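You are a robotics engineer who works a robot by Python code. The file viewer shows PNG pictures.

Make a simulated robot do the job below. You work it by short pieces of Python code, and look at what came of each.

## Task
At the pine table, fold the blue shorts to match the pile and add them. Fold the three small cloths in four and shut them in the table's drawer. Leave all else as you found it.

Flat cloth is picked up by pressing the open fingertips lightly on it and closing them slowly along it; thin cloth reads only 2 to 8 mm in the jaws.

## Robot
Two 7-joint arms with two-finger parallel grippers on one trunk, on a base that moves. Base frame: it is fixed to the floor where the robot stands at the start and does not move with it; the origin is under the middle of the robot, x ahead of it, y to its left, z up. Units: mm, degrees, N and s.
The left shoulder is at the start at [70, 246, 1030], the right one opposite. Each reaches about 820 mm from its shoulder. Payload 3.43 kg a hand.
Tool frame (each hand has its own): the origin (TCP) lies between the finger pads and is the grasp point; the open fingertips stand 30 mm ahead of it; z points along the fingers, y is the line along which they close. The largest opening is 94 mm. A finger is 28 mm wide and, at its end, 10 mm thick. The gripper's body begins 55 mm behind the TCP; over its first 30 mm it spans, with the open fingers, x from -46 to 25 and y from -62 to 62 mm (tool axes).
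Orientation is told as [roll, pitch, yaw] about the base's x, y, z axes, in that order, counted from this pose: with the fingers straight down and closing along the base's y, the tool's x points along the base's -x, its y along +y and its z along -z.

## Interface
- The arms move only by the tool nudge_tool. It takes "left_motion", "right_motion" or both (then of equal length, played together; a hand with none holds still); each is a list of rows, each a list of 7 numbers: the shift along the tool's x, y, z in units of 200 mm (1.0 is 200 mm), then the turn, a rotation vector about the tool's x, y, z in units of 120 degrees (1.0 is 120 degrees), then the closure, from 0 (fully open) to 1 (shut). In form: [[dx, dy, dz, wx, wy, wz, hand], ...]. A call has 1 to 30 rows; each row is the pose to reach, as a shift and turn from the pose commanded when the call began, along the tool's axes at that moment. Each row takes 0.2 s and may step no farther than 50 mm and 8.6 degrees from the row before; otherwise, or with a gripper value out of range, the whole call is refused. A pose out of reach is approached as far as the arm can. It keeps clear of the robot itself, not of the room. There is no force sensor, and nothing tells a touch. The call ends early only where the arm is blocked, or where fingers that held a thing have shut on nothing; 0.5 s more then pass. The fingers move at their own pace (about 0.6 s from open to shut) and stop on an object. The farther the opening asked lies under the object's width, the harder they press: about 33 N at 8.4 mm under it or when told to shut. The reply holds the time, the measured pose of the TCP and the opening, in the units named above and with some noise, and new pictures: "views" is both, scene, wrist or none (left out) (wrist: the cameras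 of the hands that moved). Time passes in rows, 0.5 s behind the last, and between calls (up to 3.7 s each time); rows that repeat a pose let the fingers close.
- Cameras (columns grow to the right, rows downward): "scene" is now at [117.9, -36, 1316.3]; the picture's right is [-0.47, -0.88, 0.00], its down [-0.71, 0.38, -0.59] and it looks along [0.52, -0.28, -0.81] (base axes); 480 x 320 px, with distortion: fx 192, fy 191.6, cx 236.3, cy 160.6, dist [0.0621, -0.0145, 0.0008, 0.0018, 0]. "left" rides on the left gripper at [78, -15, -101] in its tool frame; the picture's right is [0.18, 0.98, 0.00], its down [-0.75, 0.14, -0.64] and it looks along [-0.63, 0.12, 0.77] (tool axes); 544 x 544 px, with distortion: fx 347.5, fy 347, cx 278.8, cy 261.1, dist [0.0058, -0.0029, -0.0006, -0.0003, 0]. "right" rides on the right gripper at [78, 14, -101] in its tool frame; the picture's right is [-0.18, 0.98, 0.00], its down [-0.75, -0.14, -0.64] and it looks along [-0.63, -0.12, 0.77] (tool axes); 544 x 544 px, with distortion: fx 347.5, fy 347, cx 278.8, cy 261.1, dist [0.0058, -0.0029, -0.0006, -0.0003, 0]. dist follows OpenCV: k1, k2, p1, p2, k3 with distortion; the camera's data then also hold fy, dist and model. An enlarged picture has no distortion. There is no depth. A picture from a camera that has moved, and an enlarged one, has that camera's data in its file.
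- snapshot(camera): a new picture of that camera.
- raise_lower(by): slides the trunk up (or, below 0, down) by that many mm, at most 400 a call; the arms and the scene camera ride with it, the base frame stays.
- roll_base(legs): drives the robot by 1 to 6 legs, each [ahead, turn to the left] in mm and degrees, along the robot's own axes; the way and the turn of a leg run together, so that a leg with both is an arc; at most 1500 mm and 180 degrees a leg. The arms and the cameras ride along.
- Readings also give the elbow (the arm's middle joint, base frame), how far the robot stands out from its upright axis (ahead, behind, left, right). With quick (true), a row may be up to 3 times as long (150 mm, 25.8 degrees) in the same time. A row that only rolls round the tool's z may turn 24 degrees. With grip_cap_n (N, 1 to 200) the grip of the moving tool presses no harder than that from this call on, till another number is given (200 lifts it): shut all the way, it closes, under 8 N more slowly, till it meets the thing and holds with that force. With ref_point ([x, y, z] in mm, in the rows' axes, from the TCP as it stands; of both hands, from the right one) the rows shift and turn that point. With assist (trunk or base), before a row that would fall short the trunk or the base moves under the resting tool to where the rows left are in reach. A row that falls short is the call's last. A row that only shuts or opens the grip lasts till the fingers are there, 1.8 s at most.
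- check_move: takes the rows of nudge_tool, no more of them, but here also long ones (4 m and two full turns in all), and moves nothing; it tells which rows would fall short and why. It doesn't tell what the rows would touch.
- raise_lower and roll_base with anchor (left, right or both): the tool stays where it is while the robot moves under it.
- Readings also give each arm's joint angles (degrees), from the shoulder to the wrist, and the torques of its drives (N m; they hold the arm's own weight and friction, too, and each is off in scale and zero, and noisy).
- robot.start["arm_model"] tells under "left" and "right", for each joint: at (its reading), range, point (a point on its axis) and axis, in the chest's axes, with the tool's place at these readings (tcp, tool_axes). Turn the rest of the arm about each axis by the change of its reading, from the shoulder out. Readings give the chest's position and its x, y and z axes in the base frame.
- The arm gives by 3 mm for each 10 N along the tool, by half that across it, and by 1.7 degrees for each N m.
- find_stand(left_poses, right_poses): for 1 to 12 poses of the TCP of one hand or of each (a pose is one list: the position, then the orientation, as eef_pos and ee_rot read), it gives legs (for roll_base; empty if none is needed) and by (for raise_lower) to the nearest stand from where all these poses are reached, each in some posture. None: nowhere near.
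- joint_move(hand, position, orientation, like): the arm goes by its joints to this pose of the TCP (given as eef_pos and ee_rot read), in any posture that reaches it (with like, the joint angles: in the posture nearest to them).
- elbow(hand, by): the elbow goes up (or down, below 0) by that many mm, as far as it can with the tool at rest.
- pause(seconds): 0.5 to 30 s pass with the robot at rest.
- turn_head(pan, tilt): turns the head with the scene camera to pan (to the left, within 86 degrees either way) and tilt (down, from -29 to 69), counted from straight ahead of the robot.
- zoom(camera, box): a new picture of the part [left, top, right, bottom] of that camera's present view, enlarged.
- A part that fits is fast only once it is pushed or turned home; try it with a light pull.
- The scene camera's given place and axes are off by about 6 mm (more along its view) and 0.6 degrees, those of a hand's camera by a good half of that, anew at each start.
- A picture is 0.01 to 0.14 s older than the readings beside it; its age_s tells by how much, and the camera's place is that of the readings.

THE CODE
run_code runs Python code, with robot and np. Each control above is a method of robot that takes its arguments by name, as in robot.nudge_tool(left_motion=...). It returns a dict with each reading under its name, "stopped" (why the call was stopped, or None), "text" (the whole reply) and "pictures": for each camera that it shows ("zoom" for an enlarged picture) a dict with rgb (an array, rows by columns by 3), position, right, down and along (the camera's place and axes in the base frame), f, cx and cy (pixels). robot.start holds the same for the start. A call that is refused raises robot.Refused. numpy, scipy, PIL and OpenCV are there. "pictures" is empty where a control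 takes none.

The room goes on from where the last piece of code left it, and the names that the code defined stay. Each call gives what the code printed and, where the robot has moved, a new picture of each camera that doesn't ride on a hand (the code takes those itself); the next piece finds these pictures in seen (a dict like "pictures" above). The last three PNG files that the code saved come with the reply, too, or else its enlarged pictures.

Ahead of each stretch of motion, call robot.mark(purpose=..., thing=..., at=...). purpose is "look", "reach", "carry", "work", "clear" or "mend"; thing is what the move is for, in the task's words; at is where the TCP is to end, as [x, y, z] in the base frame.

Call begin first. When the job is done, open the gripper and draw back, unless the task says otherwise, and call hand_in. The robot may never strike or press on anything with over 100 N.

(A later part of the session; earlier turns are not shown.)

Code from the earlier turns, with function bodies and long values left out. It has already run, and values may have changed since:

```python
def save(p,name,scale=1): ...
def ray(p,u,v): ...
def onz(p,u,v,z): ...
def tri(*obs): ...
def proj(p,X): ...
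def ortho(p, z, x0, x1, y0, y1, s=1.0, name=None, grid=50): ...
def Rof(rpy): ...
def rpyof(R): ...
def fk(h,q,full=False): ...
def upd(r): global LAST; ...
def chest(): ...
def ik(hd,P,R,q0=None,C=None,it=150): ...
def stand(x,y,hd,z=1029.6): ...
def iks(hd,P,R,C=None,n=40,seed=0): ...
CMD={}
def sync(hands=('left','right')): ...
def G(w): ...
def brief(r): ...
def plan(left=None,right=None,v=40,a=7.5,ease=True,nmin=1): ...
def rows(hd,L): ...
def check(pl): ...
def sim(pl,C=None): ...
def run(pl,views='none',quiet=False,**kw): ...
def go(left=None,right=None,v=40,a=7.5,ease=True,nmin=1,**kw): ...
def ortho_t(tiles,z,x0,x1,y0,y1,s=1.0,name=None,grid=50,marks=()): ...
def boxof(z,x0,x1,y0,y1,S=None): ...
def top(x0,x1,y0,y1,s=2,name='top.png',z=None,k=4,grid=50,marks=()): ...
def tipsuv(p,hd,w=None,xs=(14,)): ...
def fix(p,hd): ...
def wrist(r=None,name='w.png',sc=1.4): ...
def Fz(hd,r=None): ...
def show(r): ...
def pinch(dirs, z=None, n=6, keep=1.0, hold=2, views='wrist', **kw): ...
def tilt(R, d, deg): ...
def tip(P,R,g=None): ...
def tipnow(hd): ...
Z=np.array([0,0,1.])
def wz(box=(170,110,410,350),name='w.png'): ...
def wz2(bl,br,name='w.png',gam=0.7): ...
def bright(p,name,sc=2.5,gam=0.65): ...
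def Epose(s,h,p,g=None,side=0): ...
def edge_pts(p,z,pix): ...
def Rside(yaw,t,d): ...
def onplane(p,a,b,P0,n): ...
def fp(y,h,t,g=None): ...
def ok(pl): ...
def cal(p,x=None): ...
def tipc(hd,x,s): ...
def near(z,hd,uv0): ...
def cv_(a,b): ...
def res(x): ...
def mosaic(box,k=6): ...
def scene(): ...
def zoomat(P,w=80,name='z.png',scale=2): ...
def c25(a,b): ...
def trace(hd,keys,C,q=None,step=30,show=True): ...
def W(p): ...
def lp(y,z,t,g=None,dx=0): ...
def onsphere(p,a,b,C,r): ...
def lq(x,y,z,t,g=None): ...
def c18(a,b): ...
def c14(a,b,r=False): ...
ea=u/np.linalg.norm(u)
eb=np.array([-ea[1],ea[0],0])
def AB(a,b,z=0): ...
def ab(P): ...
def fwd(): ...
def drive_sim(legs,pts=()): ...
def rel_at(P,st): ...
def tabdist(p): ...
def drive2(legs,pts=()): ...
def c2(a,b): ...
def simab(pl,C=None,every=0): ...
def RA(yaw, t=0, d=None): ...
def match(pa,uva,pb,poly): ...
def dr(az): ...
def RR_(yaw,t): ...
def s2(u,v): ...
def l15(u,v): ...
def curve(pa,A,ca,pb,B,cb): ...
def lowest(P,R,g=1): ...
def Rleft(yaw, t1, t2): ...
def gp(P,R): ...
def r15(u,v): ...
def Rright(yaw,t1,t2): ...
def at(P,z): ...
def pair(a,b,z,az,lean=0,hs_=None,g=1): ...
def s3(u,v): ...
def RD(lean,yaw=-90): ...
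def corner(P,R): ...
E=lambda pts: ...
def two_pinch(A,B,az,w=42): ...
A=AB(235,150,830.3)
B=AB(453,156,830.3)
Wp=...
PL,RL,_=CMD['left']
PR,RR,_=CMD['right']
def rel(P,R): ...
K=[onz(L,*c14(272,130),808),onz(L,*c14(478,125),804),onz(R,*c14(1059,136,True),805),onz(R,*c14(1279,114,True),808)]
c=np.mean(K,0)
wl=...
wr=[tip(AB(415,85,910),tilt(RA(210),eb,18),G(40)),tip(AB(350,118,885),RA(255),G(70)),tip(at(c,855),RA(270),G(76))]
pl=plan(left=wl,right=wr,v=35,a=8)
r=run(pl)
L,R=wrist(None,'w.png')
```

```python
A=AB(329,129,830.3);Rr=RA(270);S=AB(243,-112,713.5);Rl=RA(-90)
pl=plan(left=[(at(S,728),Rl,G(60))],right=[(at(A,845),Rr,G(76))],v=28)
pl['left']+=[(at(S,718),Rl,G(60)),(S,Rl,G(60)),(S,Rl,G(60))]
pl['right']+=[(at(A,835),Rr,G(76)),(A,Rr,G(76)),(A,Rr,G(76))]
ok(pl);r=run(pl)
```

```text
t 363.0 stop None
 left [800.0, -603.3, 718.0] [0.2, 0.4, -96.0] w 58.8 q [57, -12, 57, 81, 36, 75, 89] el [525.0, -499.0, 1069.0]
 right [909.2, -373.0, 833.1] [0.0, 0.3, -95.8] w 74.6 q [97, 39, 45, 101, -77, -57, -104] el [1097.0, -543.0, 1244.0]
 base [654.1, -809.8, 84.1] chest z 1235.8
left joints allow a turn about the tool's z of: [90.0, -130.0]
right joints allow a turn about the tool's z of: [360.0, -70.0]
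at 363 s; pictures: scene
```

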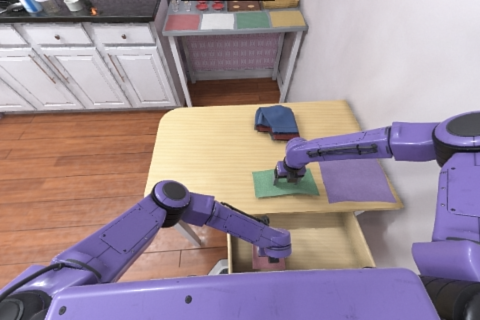

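```python
ZD=684
n=8;D=-66*ea+4*eb
fl=[0,0.06,0.24,0.47,0.70,0.9,1,1,1,1]
pl={'left':[(at(S+D*f,716.6),Rl,G(60)) for f in fl[:8]]+[(at(S+D,726),Rl,G(60)),(at(S+D,752),Rl,G(60))],
    'right':[(A,Rr,G(76)+(1-G(76))*min(1,(i+1)/n)) for i in range(10)]}
ok(pl)
robot.mark(purpose='work',thing='green cloth: second fold; pink cloth slid aside in the drawer',at=A.tolist())
r=run(pl)
L,R=wrist(None,'w.png')
```

```text
t 365.9 stop None
 left [733.7, -592.5, 752.5] [-0.2, 0.4, -96.0] w 59.0 q [65, 1, 57, 100, 34, 78, 93] el [467.0, -461.0, 1097.0]
 right [910.2, -372.9, 833.0] [-0.2, 0.4, -95.8] w 6.2 q [97, 39, 44, 101, -78, -56, -104] el [1098.1, -543.1, 1244.0]
 base [654.1, -809.8, 84.1] chest z 1235.4
left joints allow a turn about the tool's z of: [290.0, -160.0]
right joints allow a turn about the tool's z of: [360.0, -70.0]
at 366 s; pictures: scene, w.png
```

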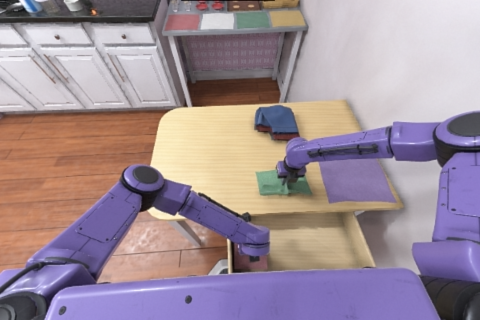

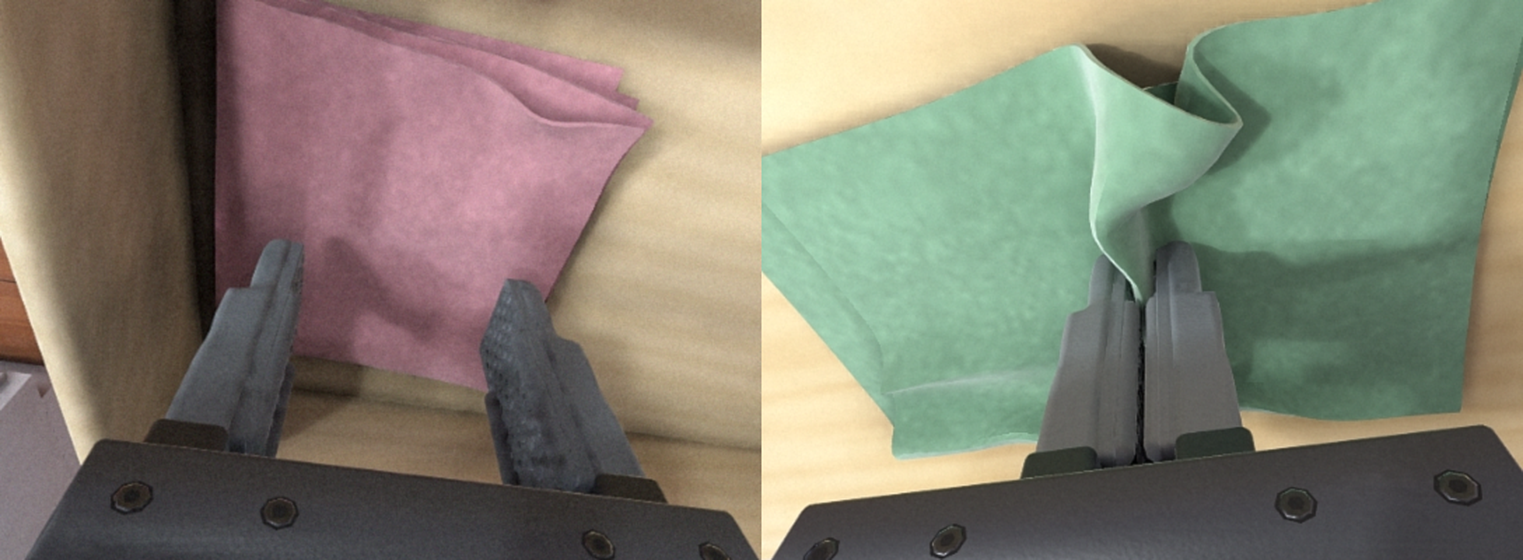

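```python
rz=fix(robot.zoom(camera='right',box=[180,0,400,220])['pictures']['zoom'],'right');bright(rz,'r.png',1.5,0.8)
z1=zoomat(AB(330,130,810),80,'z.png',2)
print('pink',[ab(onz(L,*c14(u,v),690)).round() for u,v in((653,122),(215,200),(400,372))])
```

```text
pink [array([243., -51., 690.]), array([ 111., -100.,  690.]), array([ 186., -163.,  690.])]
at 366 s; pictures: r.png, z.png
```

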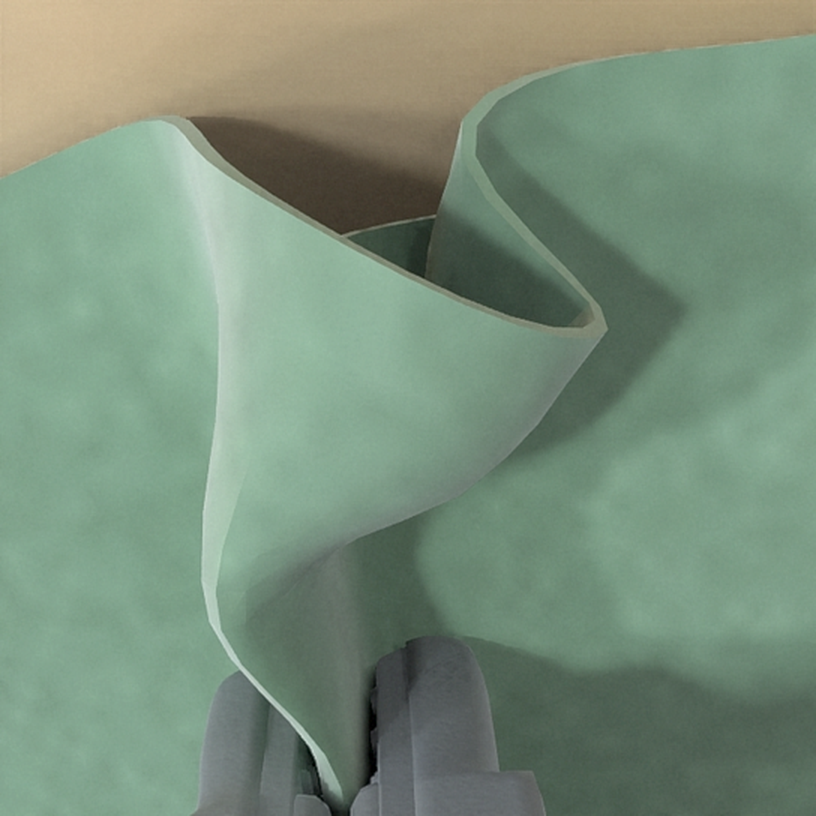

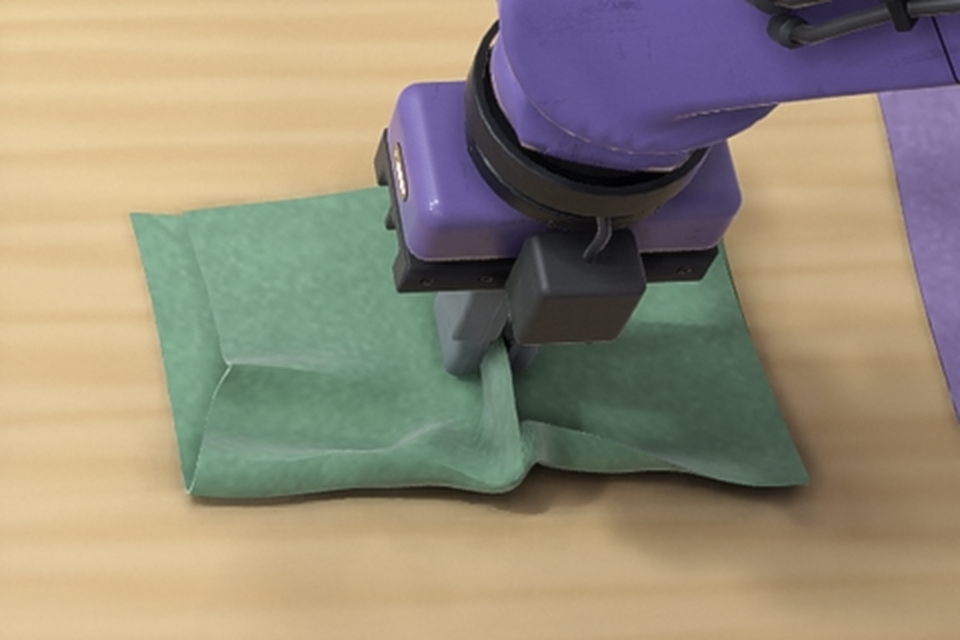

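```python
for nm,(u,v,z) in dict(low_far=(131,213,803),low_near=(188,494,806),top_far=(187,211,804),top_mid=(228,363,812),r_near=(808,484,806),r_mid=(745,305,804),nose=(515,490,808)).items():
    print(nm,ab(onz(z1,*s2(u,v),z)).round())
print('lower far edge',ab(onz(rz,*l15(345,235),803)).round(),ab(onz(rz,*l15(435,217),803)).round(),'top far edge',ab(onz(rz,*l15(0,175),804)).round(),ab(onz(rz,*l15(800,36),804)).round())
```

```text
low_far [214. 182. 803.]
low_near [222.  74. 806.]
top_far [234. 182. 804.]
top_mid [240. 118. 812.]
r_near [427.  66. 806.]
r_mid [423. 134. 804.]
nose [329.  69. 808.]
lower far edge [336. 184. 803.] [344. 184. 803.] top far edge [307. 194. 804.] [376. 191. 804.]
at 366 s; pictures: none, as the robot has not moved
```

```python
def RD2(lean): return tilt(RA(270),ea,lean)
w1=[tip(AB(329,129,860),RD2(0),1),tip(AB(338,112,918),RD2(2),1),tip(AB(400,-45,925),RD2(12),1),tip(AB(424,-104,865),RD2(16),1),tip(AB(424,-110,805),RD2(14),1)]
w2=[tip(AB(404,-110,776),RD2(14),1),tip(AB(360,-110,760),RD2(17),1),tip(AB(326,-110,732),RD2(20),1),tip(AB(303,-110,709),RD2(22),1),tip(AB(288,-110,698),RD2(23),1)]
wl=[tip(AB(172,-106,790),RA(-90),G(55)),tip(AB(140,-60,860),RA(-72),G(48)),tip(AB(100,70,885),RA(-35),G(42)),tip(AB(120,125,885),RA(-12),G(42)),tip(AB(130,135,885),RA(0),G(42))]
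pl=plan(right=w1+w2,v=25);simab(pl);print(robot.check_move(right_motion=rows('right',pl['right'][:30]))['text'])
pl=plan(left=wl,right=w1,v=[26,28,40,32,26],a=8);simab(pl);print(robot.check_move(**{hd+'_motion':rows(hd,L_[:30]) for hd,L_ in pl.items()})['text'],len(pl['left']))
```

```text
right end q [  70.   18.   42.  111. -100.  -88.  -40.] worst 63.9 elbow ab [ 436. -181. 1117.] [ 645.   -4. 1317.] max dq 10.0
right hand would fall short: row 12, 13, 14, 15, 16, 17, 18, 23, 24, 25, 26 (row 12: joint 4 at its end (1 is at the shoulder); short by 18.0 mm and 1.0 degrees; the last pose is in reach with the trunk moved by -450.0 mm; with assist the robot looks for a place from which the rows are in reach)
left end q [ 76.  16.  85.  89.  47.  97. 135.] worst 0.3 elbow ab [-221.   -2. 1104.] [-105.   20. 1183.] max dq 6.0
right end q [ 104.   63.   19.  142. -117.  -78.  -66.] worst 65.7 elbow ab [ 535. -182. 1241.] [ 645.  -23. 1317.] max dq 11.0
right hand would fall short: row 11, 12, 13, 14, 15, 16, 17 (row 11: joint 4 at its end (1 is at the shoulder); short by 16.0 mm and 1.0 degrees; another posture of the arm reaches the last pose; with assist the robot looks for a place from which the rows are in reach) 17
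at 366 s; pictures: scene
```

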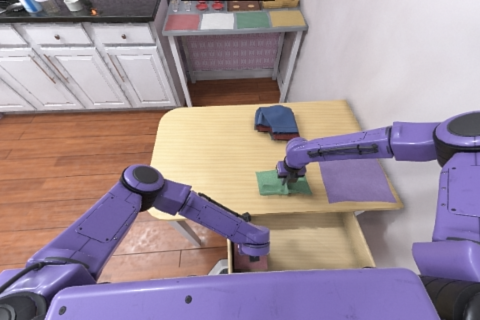

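```python
def chk(pl):
    t=robot.check_move(**{hd+'_motion':rows(hd,L_[:30]) for hd,L_ in pl.items()})['text'];print(len(next(iter(pl.values()))),t[:330])
w1=[tip(AB(329,129,860),RD2(0),1),tip(AB(350,112,918),RD2(0),1),tip(AB(485,-35,922),RD2(-3),1),tip(AB(505,-96,868),RD2(-3),1),tip(AB(455,-110,803),RD2(3),1)]
for le in (8,14,20):
    w2=[tip(AB(410,-110,777),RD2(min(le,7)),1),tip(AB(362,-110,760),RD2(min(le,12)),1),tip(AB(326,-110,732),RD2(min(le,17)),1),tip(AB(303,-110,709),RD2(le),1),tip(AB(288,-110,698),RD2(le),1)]
    pl=plan(right=w1+w2,v=28);simab(pl);chk(pl)
```

```text
right end q [ 163.  146.  -45.  119. -140. -108.  -93.] worst 0.3 elbow ab [ 514. -423.  989.] [ 658.  -23. 1302.] max dq 13.0
26 every row is in reach
right end q [ 167.  147.  -50.  116. -140. -116.  -85.] worst 5.1 elbow ab [ 506. -423.  982.] [ 658.  -23. 1302.] max dq 14.0
26 right hand would fall short: row 25, 26 (row 25: the arm would meet the other arm; short by 23.0 mm and 0.0 degrees; the last pose is in reach with the trunk moved by -500.0 mm; with assist the robot looks for a place from which the rows are in reach)
right end q [ 170.  147.  -55.  113. -138. -125.  -78.] worst 30.4 elbow ab [ 505. -423.  980.] [ 657.  -23. 1302.] max dq 13.0
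27 right hand would fall short: row 25, 26, 27 (row 25: the arm would meet the other arm; short by 12.0 mm and 1.0 degrees; the last pose is in reach with the trunk moved by -500.0 mm; with assist the robot looks for a place from which the rows are in reach)
at 366 s; pictures: scene
```

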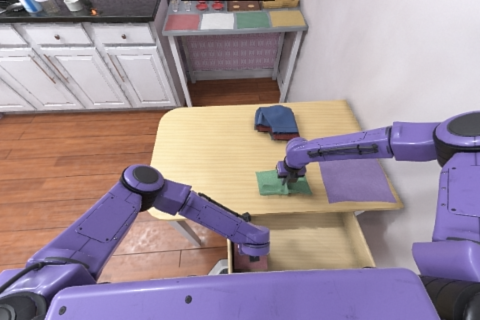

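```python
def RD3(la,lb): return tilt(tilt(RA(270),ea,la),-eb,lb)
w1=[tip(AB(329,129,860),RD3(0,0),1),tip(AB(338,110,918),RD3(0,4),1),tip(AB(392,-42,928),RD3(6,16),1),tip(AB(418,-102,872),RD3(10,19),1),tip(AB(424,-110,806),RD3(12,7),1)]
w2=[tip(AB(404,-110,778),RD3(14,1),1),tip(AB(360,-110,763),RD3(17,0),1),tip(AB(326,-110,735),RD3(20,0),1),tip(AB(303,-110,712),RD3(22,0),1),tip(AB(288,-110,700),RD3(23,0),1)]
pl=plan(right=w1+w2,v=28);simab(pl)
wl2=wl+[wl[-1]]*5
pl=plan(left=wl2,right=w1+w2,v=30,a=8);chk(pl)
```

```text
right end q [  70.   18.   42.  112. -100.  -89.  -40.] worst 0.2 elbow ab [ 437. -148. 1117.] [ 631.   -4. 1309.] max dq 14.0
23 every row is in reach
at 366 s; pictures: scene
```

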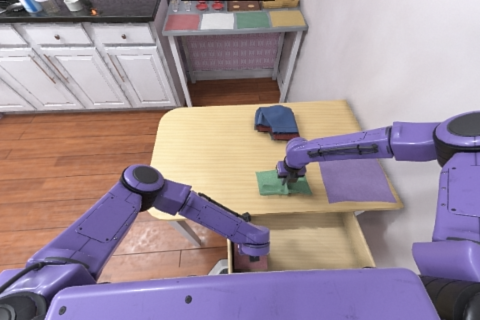

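```python
w1=[tip(AB(329,129,860),RD3(0,0),1),tip(AB(338,110,918),RD3(0,4),1),tip(AB(392,-38,928),RD3(6,16),1),tip(AB(418,-92,872),RD3(10,17),1),tip(AB(426,-106,808),RD3(12,5),1)]
pl=plan(left=wl,right=w1,v=[24,28,40,32,26],a=8);ok(pl)
robot.mark(purpose='carry',thing='green cloth into the drawer',at=w2[-1][0].tolist())
r=run(pl)
L,R=wrist(None,'w.png')
z1=zoomat(AB(400,-110,730),130,'z.png',2)
```

```text
t 370.0 stop None
 left [714.1, -345.4, 916.3] [0.1, 0.1, -5.9] w 42.6 q [76, 16, 85, 89, 47, 97, 135] el [395.0, -431.0, 1166.0]
 right [975.5, -612.9, 837.8] [11.8, -4.7, -96.0] w 6.0 q [105, 67, 22, 140, -109, -77, -76] el [1183.0, -666.0, 1242.0]
 base [654.1, -809.8, 84.1] chest z 1237.0
left joints allow a turn about the tool's z of: [310.0, -110.0]
right joints allow a turn about the tool's z of: [250.0, -170.0]
at 370 s; pictures: scene, w.png, z.png
```

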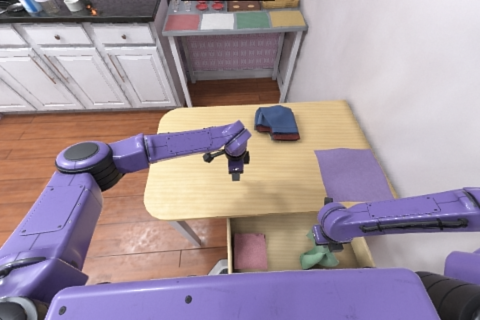

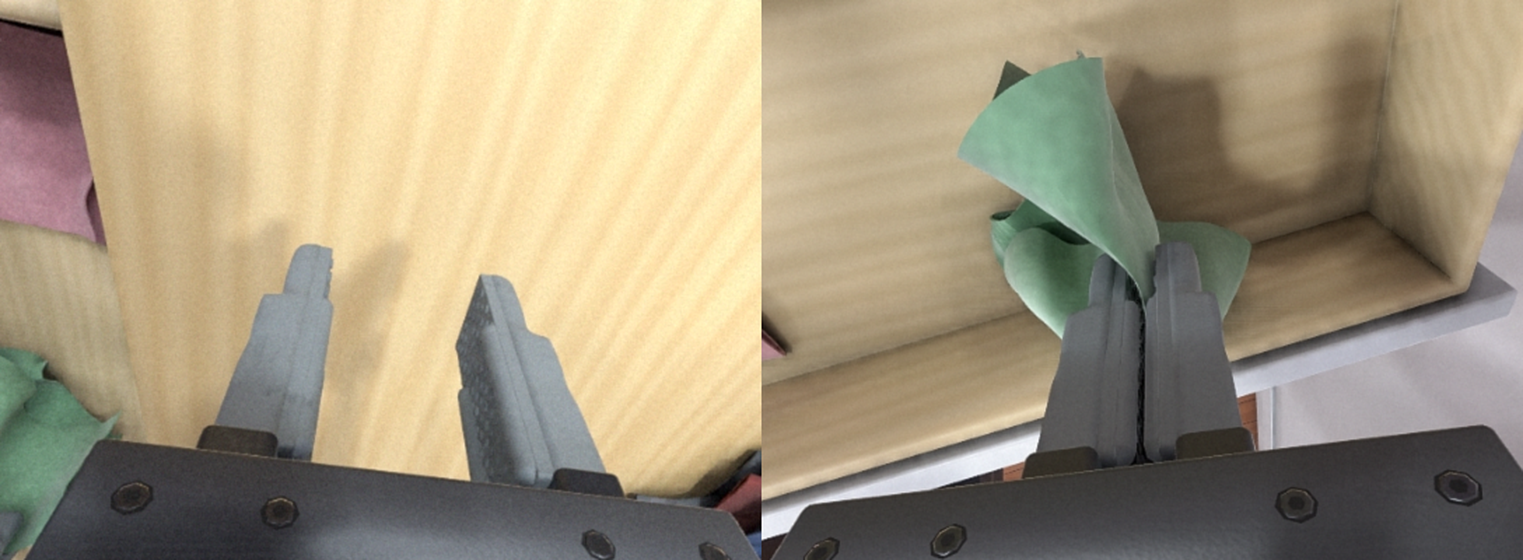

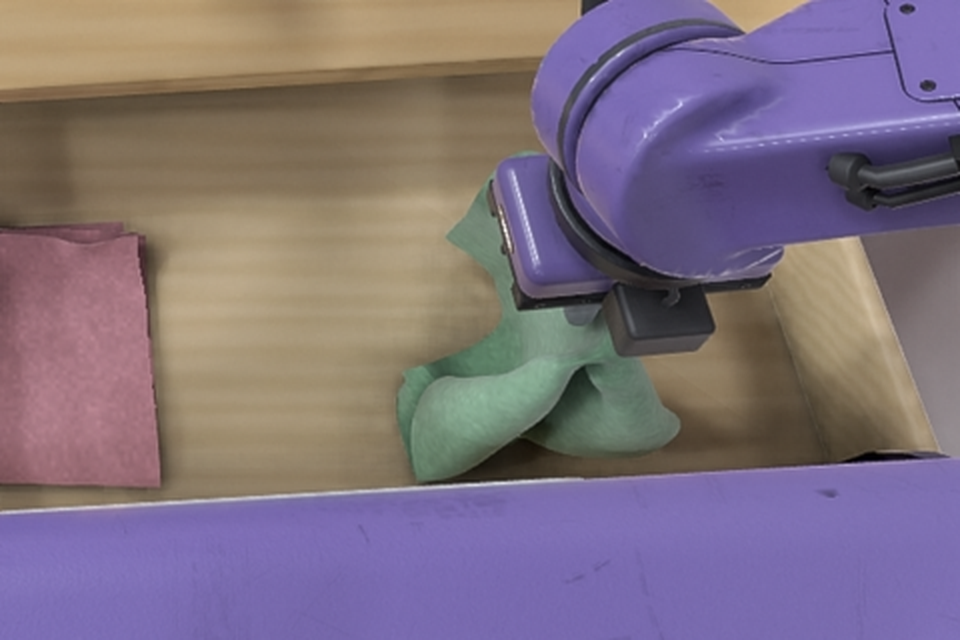

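```python
Pz=wz2((0,230,170,400),(120,10,380,270),'w.png')
z1=zoomat(AB(420,-115,760),80,'z.png',2)
```

```text
at 370 s; pictures: w.png, z.png
```

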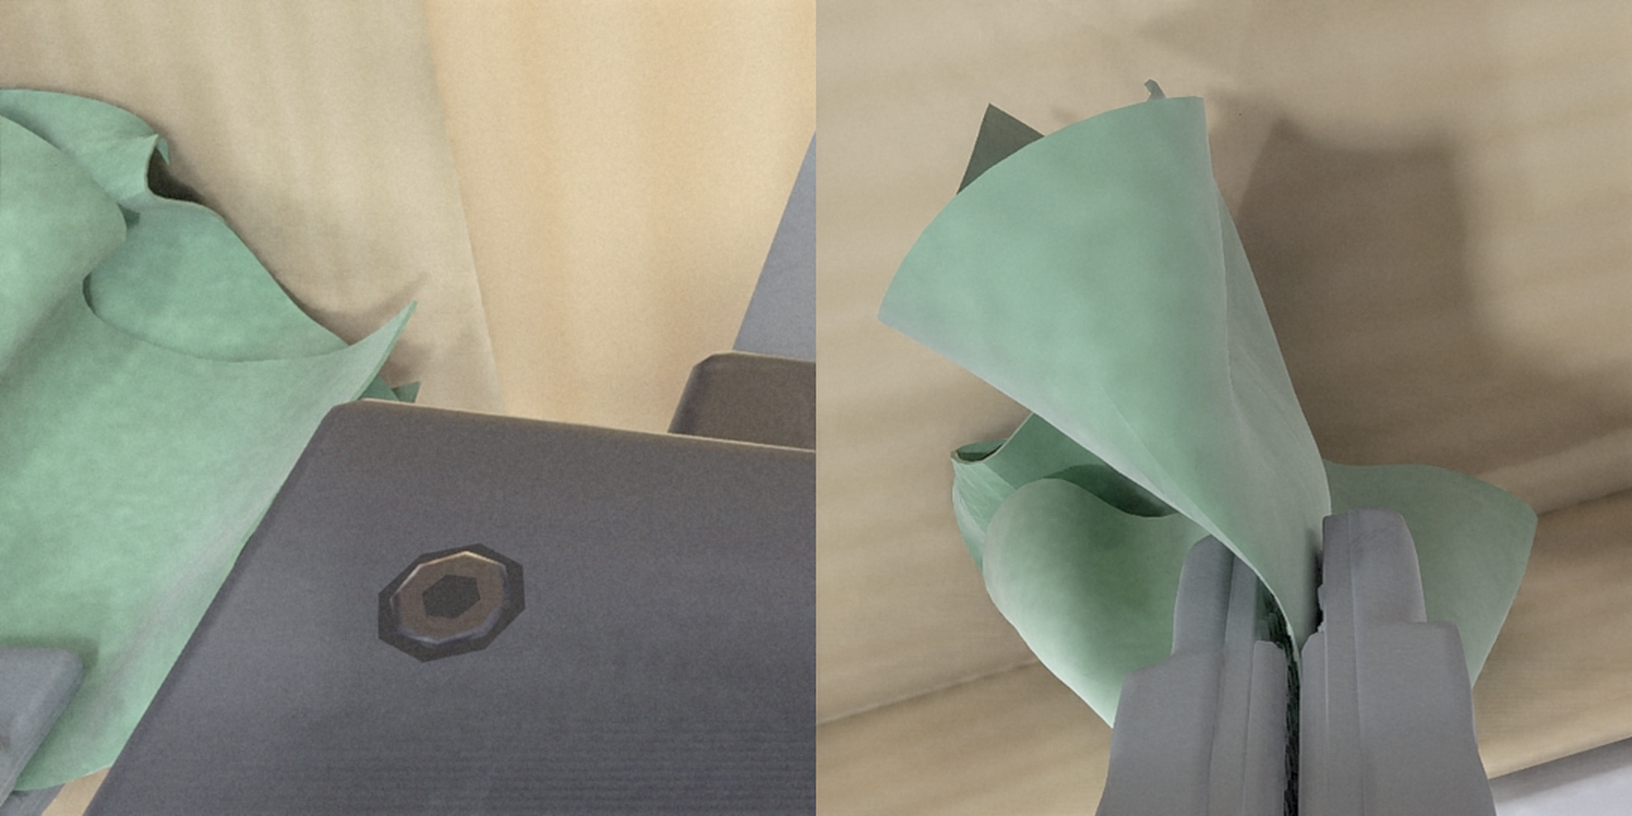

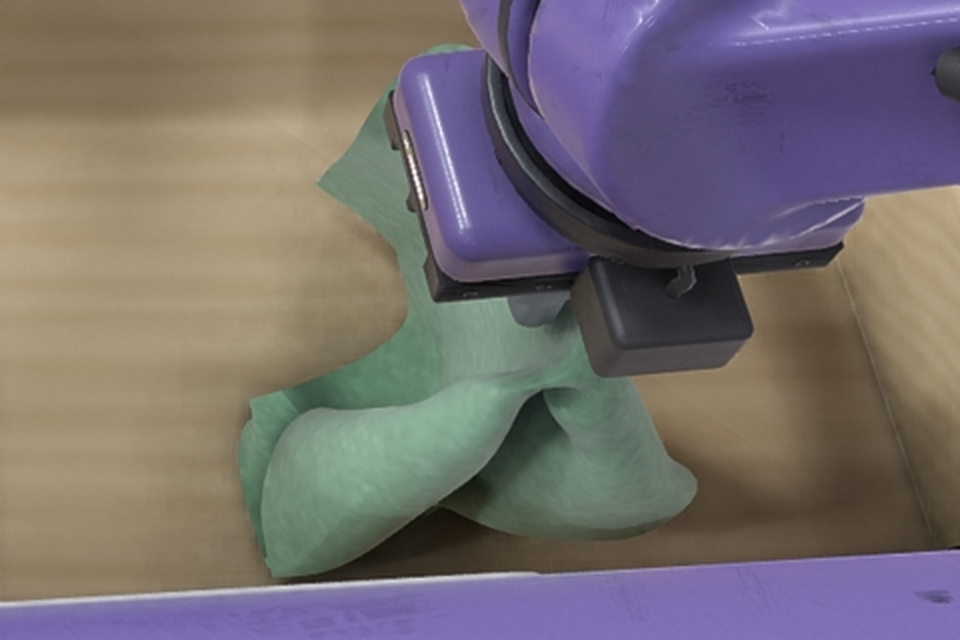

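```python
T=tipnow('right');print(ab(T).round())
def rep(n,*o):
    k,e=tri(*o);print(n,ab(k).round(),e,'dist',round(np.linalg.norm(k-T)))
rep('kink',(Pz[0],*l15(157,137)),(z1,*s2(250,400)),(Pz[1],*r15(953,455)))
rep('top corner',(Pz[0],*l15(413,303)),(z1,*s2(317,182)),(Pz[1],*r15(989,103)))
rep('low corner',(Pz[0],*l15(417,382)),(Pz[1],*r15(1150,80)))
rep('right end',(z1,*s2(697,485)),(Pz[1],*r15(1537,515)))
curve(z1,[(330,372),(375,350),(402,325)],s2,Pz[0],[(150,195),(210,207),(250,250),(300,305),(350,342)],l15)
curve(z1,[(300,412),(370,406),(440,388)],s2,Pz[0],[(0,115),(50,145),(110,195),(127,235),(85,285)],l15)
```

```text
[ 425. -105.  809.]
kink [ 365. -123.  691.] [1.3, 2.1, 2.8] dist 133
top corner [397. -60. 706.] [1.9, 2.8, 4.3] dist 115
low corner [424. -60. 712.] [2.8, 2.8] dist 107
right end [ 489. -159.  717.] [0.2, 0.2] dist 124
(330, 372) [215. 212.] [ 394. -118.  688.] 0.0
(375, 350) [257. 257.] [ 410. -112.  687.] 0.0
(402, 325) [288. 291.] [ 421. -105.  688.] 0.1
(300, 412) [111. 197.] [ 376. -131.  704.] 0.0
(370, 406) [ 86. 284.] [ 393. -132.  719.] 0.8
(440, 388) [ 85. 285.] [ 410. -134.  714.] 10.4
at 370 s; pictures: none, as the robot has not moved
```

```python
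w=[tip(AB(420,-95,880),RD3(8,19),1),tip(AB(395,-55,965),RD3(4,24),1),tip(AB(335,110,1035),RD3(0,0),1)]
pl=plan(right=w,v=[28,32,36]);simab(pl);ok(pl)
robot.mark(purpose='mend',thing='green cloth: back to the table',at=w[-1][0].tolist())
r=run(pl)
L,R=wrist(None,'w.png')
z1=zoomat(AB(335,110,940),130,'z.png',2)
```

```text
right end q [ 132.   51.   46.  118.  -47.  -84. -101.] worst 0.1 elbow ab [ 579. -159. 1248.] [ 637.  -98. 1354.] max dq 14.0
t 373.4 stop None
 left [714.4, -345.8, 916.4] [0.1, 0.1, -6.0] w 42.6 q [76, 16, 85, 89, 47, 97, 135] el [395.0, -431.0, 1166.0]
 right [914.2, -393.0, 1066.2] [-0.1, 0.0, -96.0] w 6.0 q [132, 51, 46, 119, -46, -84, -101] el [1135.0, -626.0, 1356.0]
 base [654.1, -809.8, 84.1] chest z 1236.2
right joints allow a turn about the tool's z of: [340.0, -80.0]
at 375 s; pictures: scene, w.png, z.png
```

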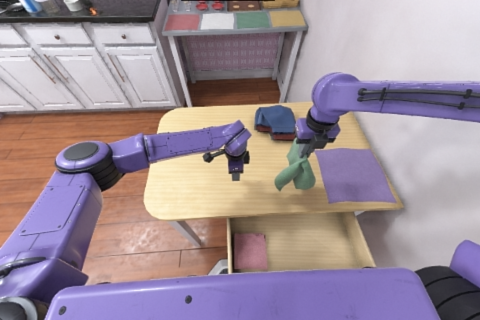

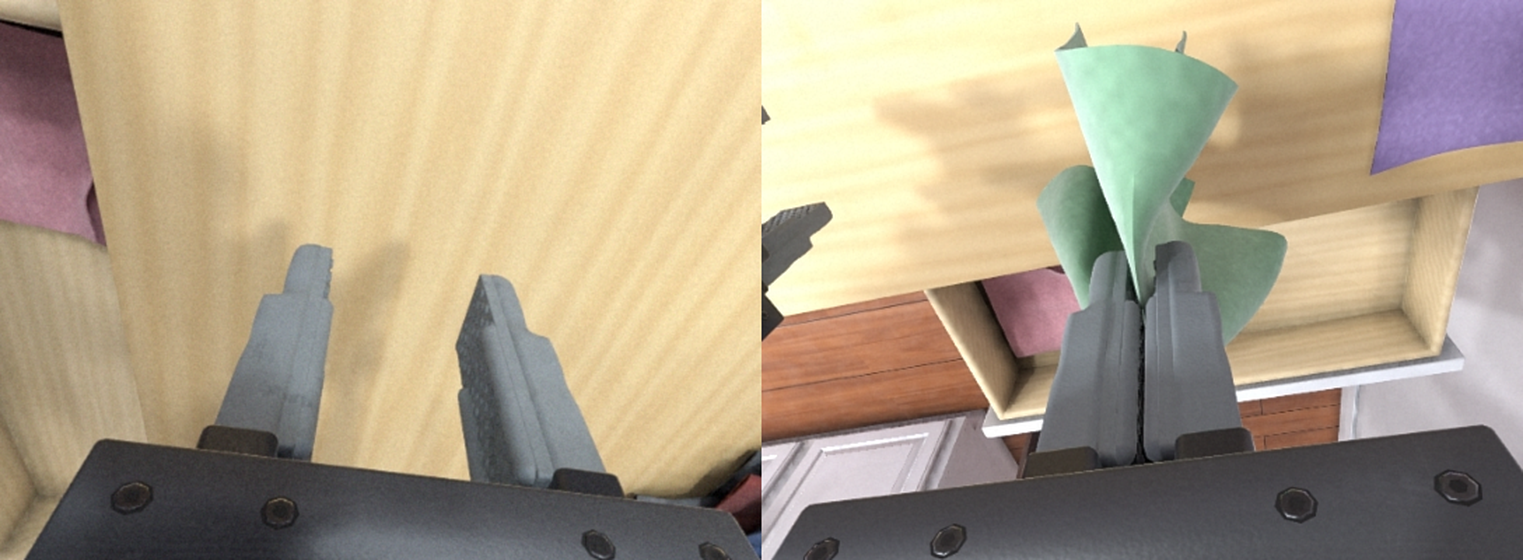

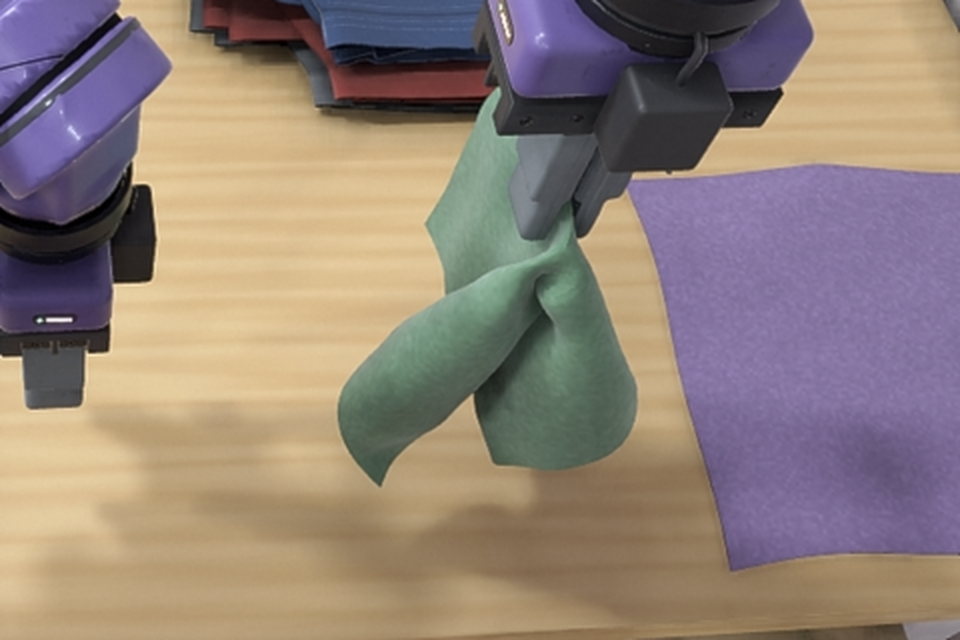

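```python
T=tipnow('right')
for nm,(u,v) in dict(BL=(380,485),BR=(497,464)).items():
    for rr in (185,200): print(nm,rr,ab(onsphere(z1,*s2(u,v),T,rr)[1]).round())
rep('TL',(z1,*s2(427,222)),(R,*c14(1077,23,True)))
rep('BR?',(z1,*s2(497,464)),(R,*c14(1190,180,True)))
z2=zoomat(AB(310,90,900),75,'z.png',2)
rz=fix(robot.zoom(camera='right',box=[170,0,410,240])['pictures']['zoom'],'right');bright(rz,'r.png',1.5,0.8)
```

```text
BL 185 [289.  62. 863.]
BL 200 [294.  70. 844.]
BR 185 [352.  73. 856.]
BR 200 [358.  80. 840.]
TL [317. 173. 934.] [1.8, 1.8] dist 122
BR? [353.  75. 852.] [1.0, 1.0] dist 189
at 375 s; pictures: z.png, r.png
```

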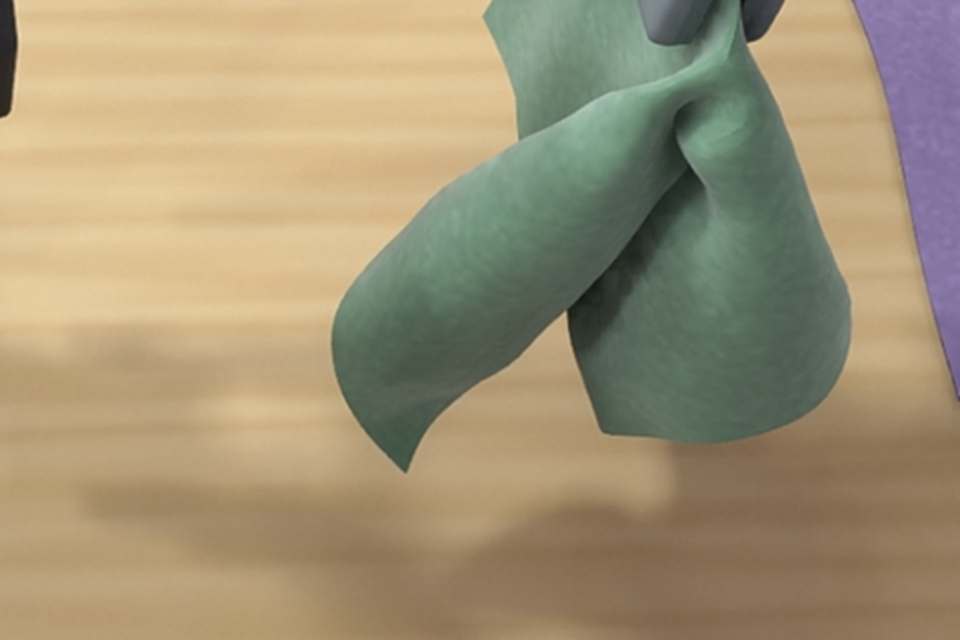

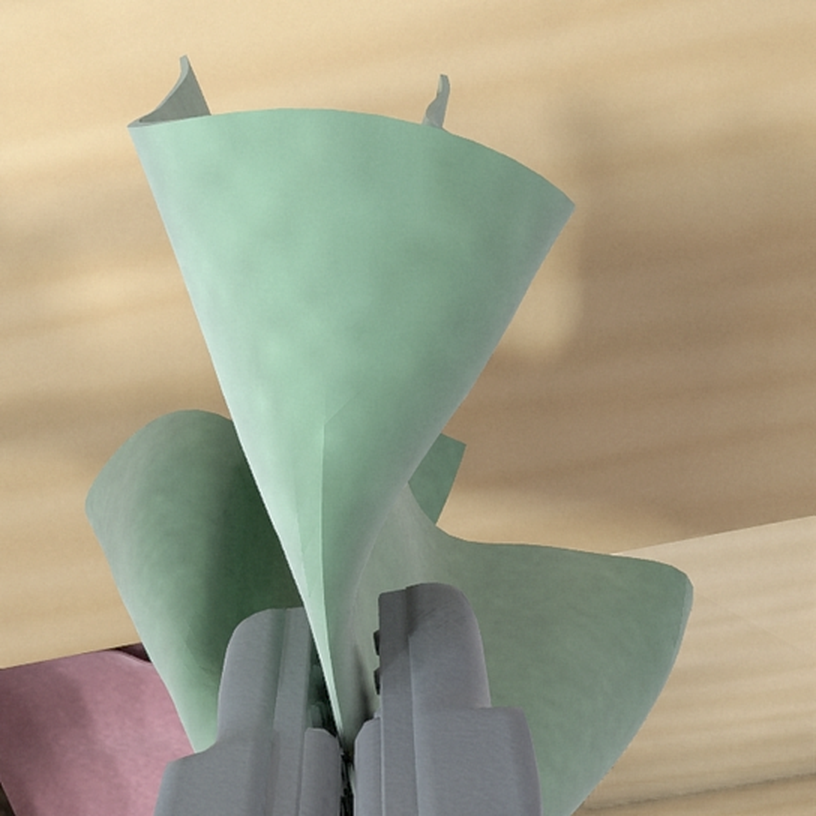

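```python
w=[tip(AB(305,85,1005),RD3(0,0),1),tip(AB(288,92,976),RD3(0,-2),1),tip(AB(282,140,950),RD3(0,-10),1),tip(AB(280,200,890),RD3(0,-22),1),tip(AB(280,248,826),RD3(0,-30),1)]
pl=plan(right=w,v=[26,18,22,28,26]);
P,R_,_=pl['right'][-1]
pl['right']+=[(P,R_,G(25)),(P+3*Z,R_,G(50)),(P+30*Z,R_,G(50))]
simab(pl);ok(pl);print(lowest(*w[-1]))
robot.mark(purpose='mend',thing='green cloth: lay it out with two corners free',at=w[-1][0].tolist())
r=run(pl,quiet=True)
pl=plan(right=[tip(AB(330,190,895),RA(245),G(40)),tip(AB(385,95,890),RA(215),G(30))],v=35,a=8);ok(pl)
r=run(pl)
L,R=wrist(None,'w.png')
z1=zoomat(AB(280,160,810),130,'z.png',2)
```

```text
right end q [ 101.   30.   44.   99. -114.  -50.  -73.] worst 0.0 elbow ab [ 487.  -96. 1245.] [ 576.    5. 1356.] max dq 9.0
{'tip': 819.0, 'fing': 849.3, 'body': 876.6, 'cam': 955.6}
t 381.8 stop None
 left [714.2, -345.6, 916.4] [0.1, 0.1, -6.0] w 42.6 q [76, 16, 85, 89, 47, 97, 135] el [395.0, -431.0, 1166.0]
 right [962.2, -412.3, 921.6] [-0.4, -0.2, -151.1] w 31.2 q [121, 52, 32, 118, -71, -62, -54] el [1146.0, -612.0, 1311.0]
 base [654.1, -809.8, 84.1] chest z 1236.4
right joints allow a turn about the tool's z of: [330.0, -120.0]
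at 382 s; pictures: scene, w.png, z.png
```

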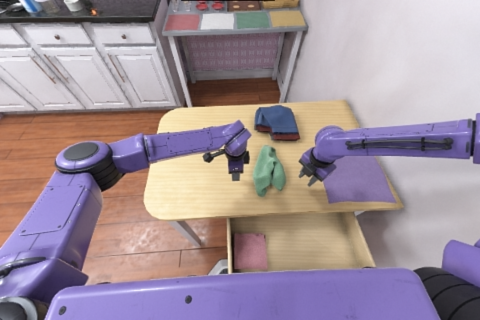

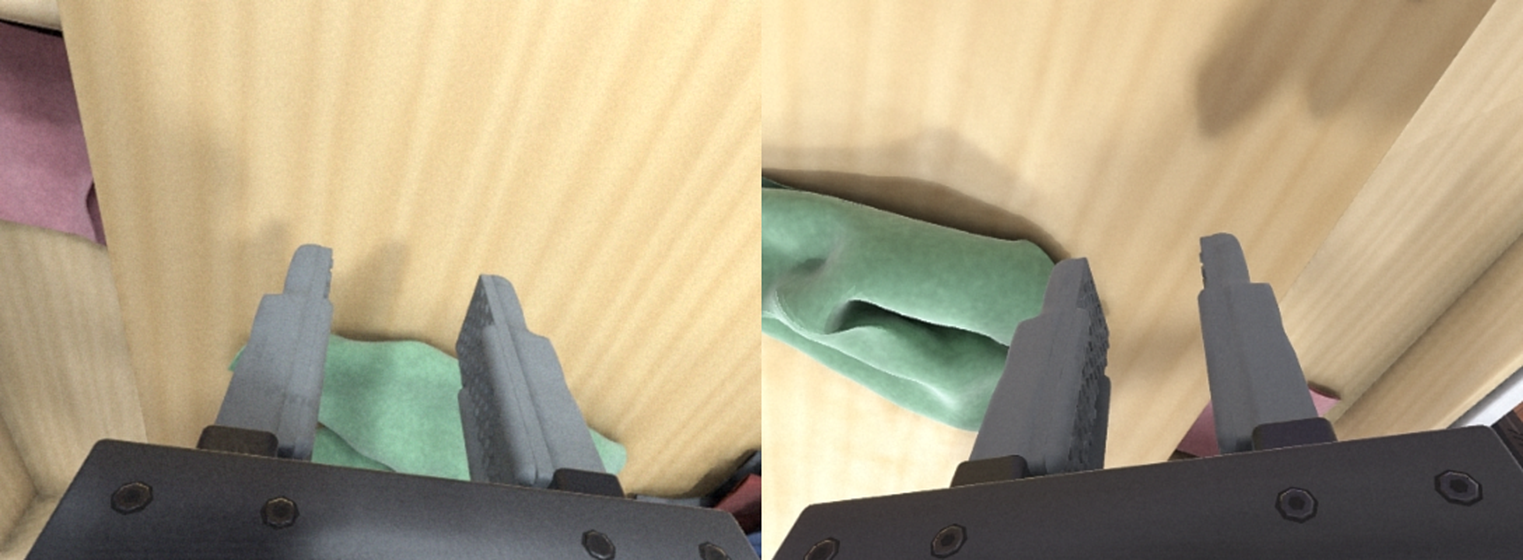

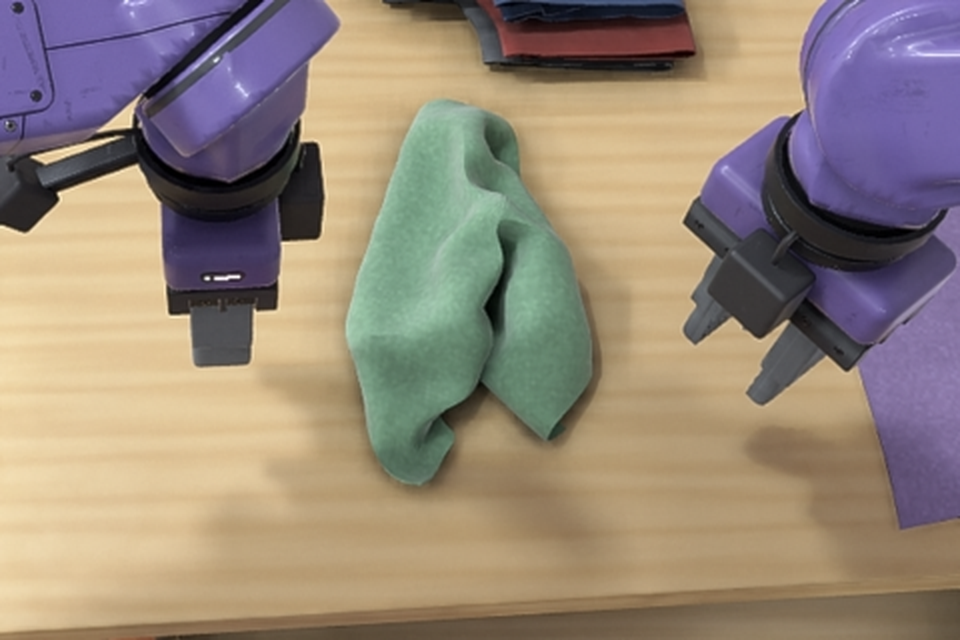

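```python
z2=zoomat(AB(280,110,810),60,'z.png',3)
Pz=wz2((140,200,340,400),(0,80,280,360),'w.png')
```

```text
at 382 s; pictures: z.png, w.png
```

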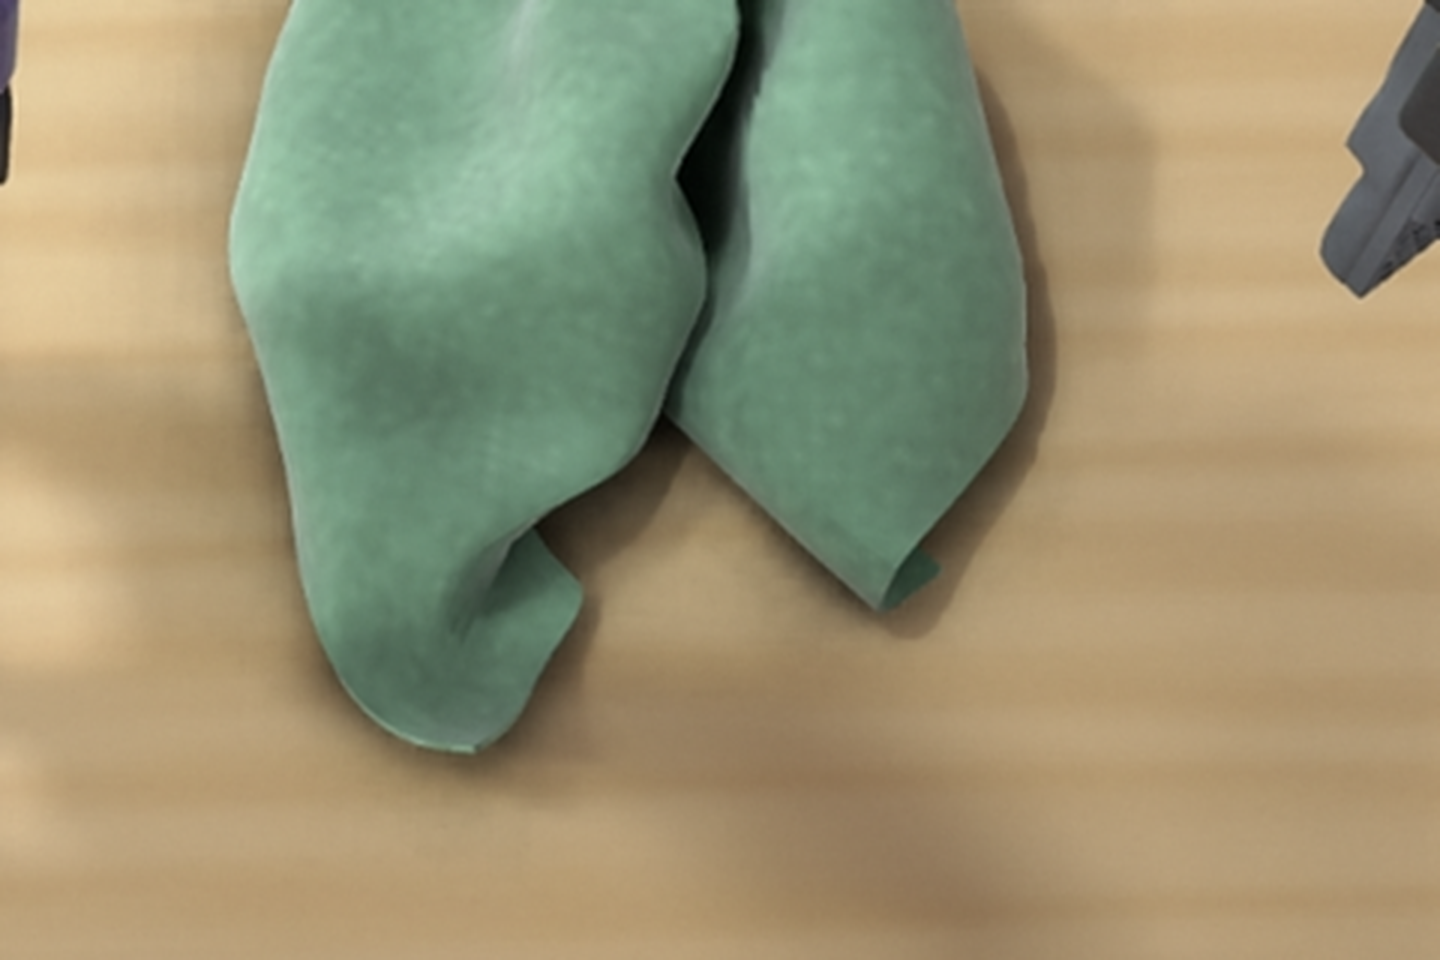

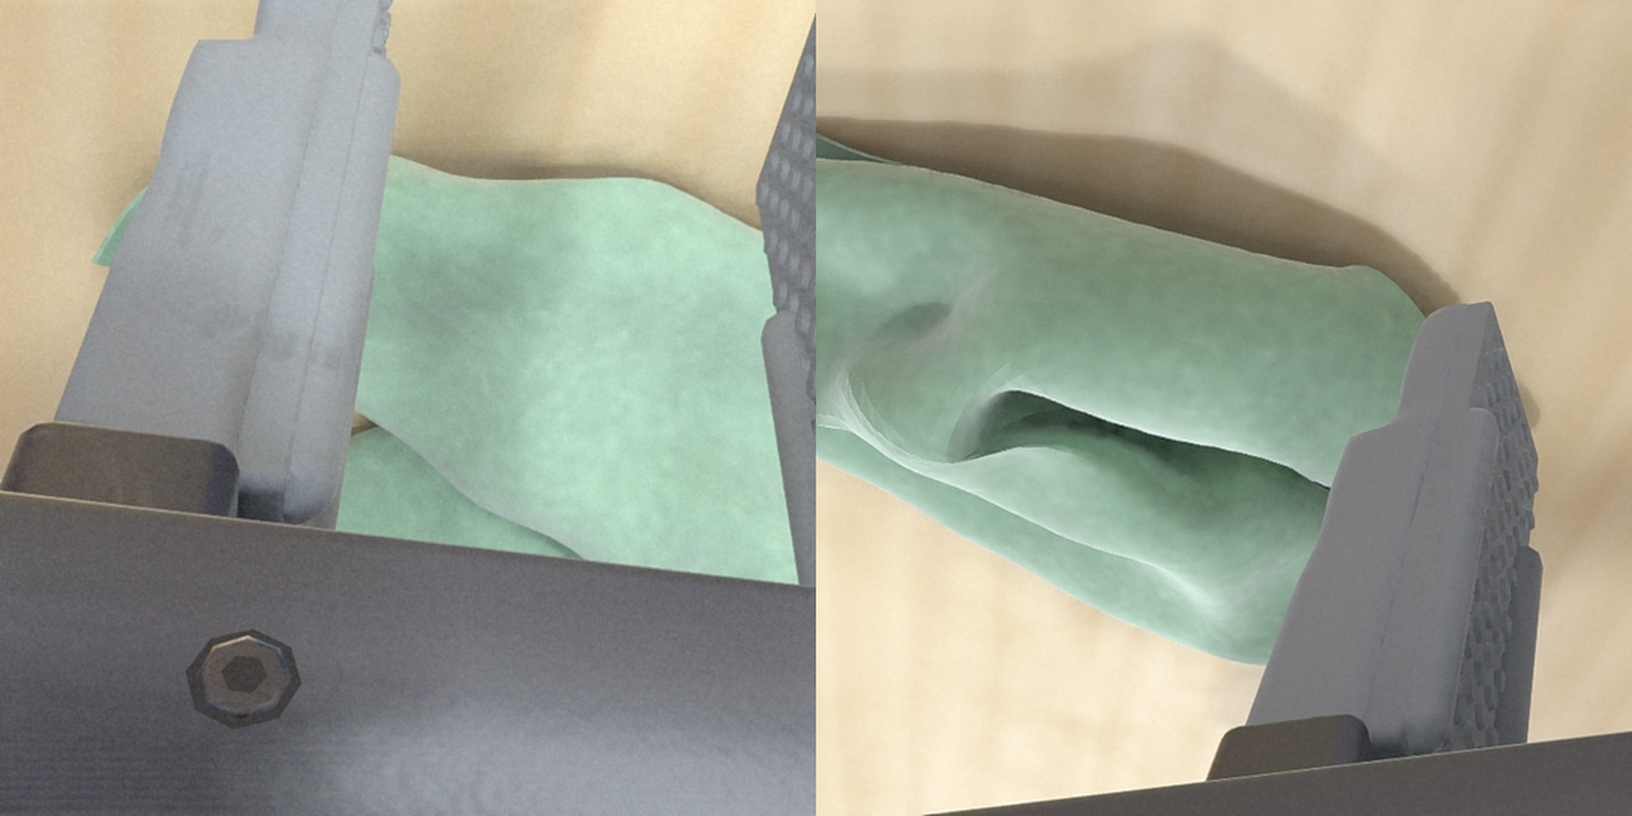

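```python
for nm,(u,v,z) in dict(Lt=(470,750,806),L1=(340,680,806),L2=(580,597,806),L3=(300,570,808),Rt=(878,608,806),Rc=(938,570,803),R1=(1025,400,812),R2=(665,410,806)).items():
    print(nm,ab(onz(z2,*s3(u,v),z)).round())
```

```text
Lt [231.  66. 806.]
L1 [211.  80. 806.]
L2 [253.  92. 806.]
L3 [207.  99. 808.]
Rt [303.  87. 806.]
Rc [315.  95. 803.]
R1 [333. 121. 812.]
R2 [272. 126. 806.]
at 382 s; pictures: none, as the robot has not moved
```

```python
A=AB(230,90,830.3);Rl=RA(0)
pl=plan(left=[(at(A-12*ea+4*eb,885),Rl,G(32)),(at(A,846),Rl,G(30))],v=[34,20])
pl['left']+=[(at(A,835),Rl,G(30)),(A,Rl,G(30)),(A,Rl,G(30))]
ok(pl)
robot.mark(purpose='mend',thing='green cloth: take its first corner',at=A.tolist())
r=run(pl,quiet=True);print(r['left_eef_pos'])
r=pinch({'left':eb},keep=0.3,n=5,hold=2)
L,R=wrist(None,'w.png')
z1=zoomat(AB(280,110,810),80,'z.png',2)
```

```text
[808.6, -401.3, 833.0]
t 386.9 stop None
 left [808.8, -397.9, 833.1] [0.3, -0.2, -6.1] w 0.0 q [66, -3, 81, 71, 42, 90, 142] el [491.0, -458.0, 1115.0]
 right [962.0, -412.9, 921.9] [-0.3, -0.2, -151.0] w 31.2 q [120, 52, 32, 117, -70, -62, -54] el [1146.0, -612.0, 1311.0]
 base [654.1, -809.8, 84.1] chest z 1236.4
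left joints allow a turn about the tool's z of: [320.0, -60.0]
at 387 s; pictures: scene, w.png, z.png
```

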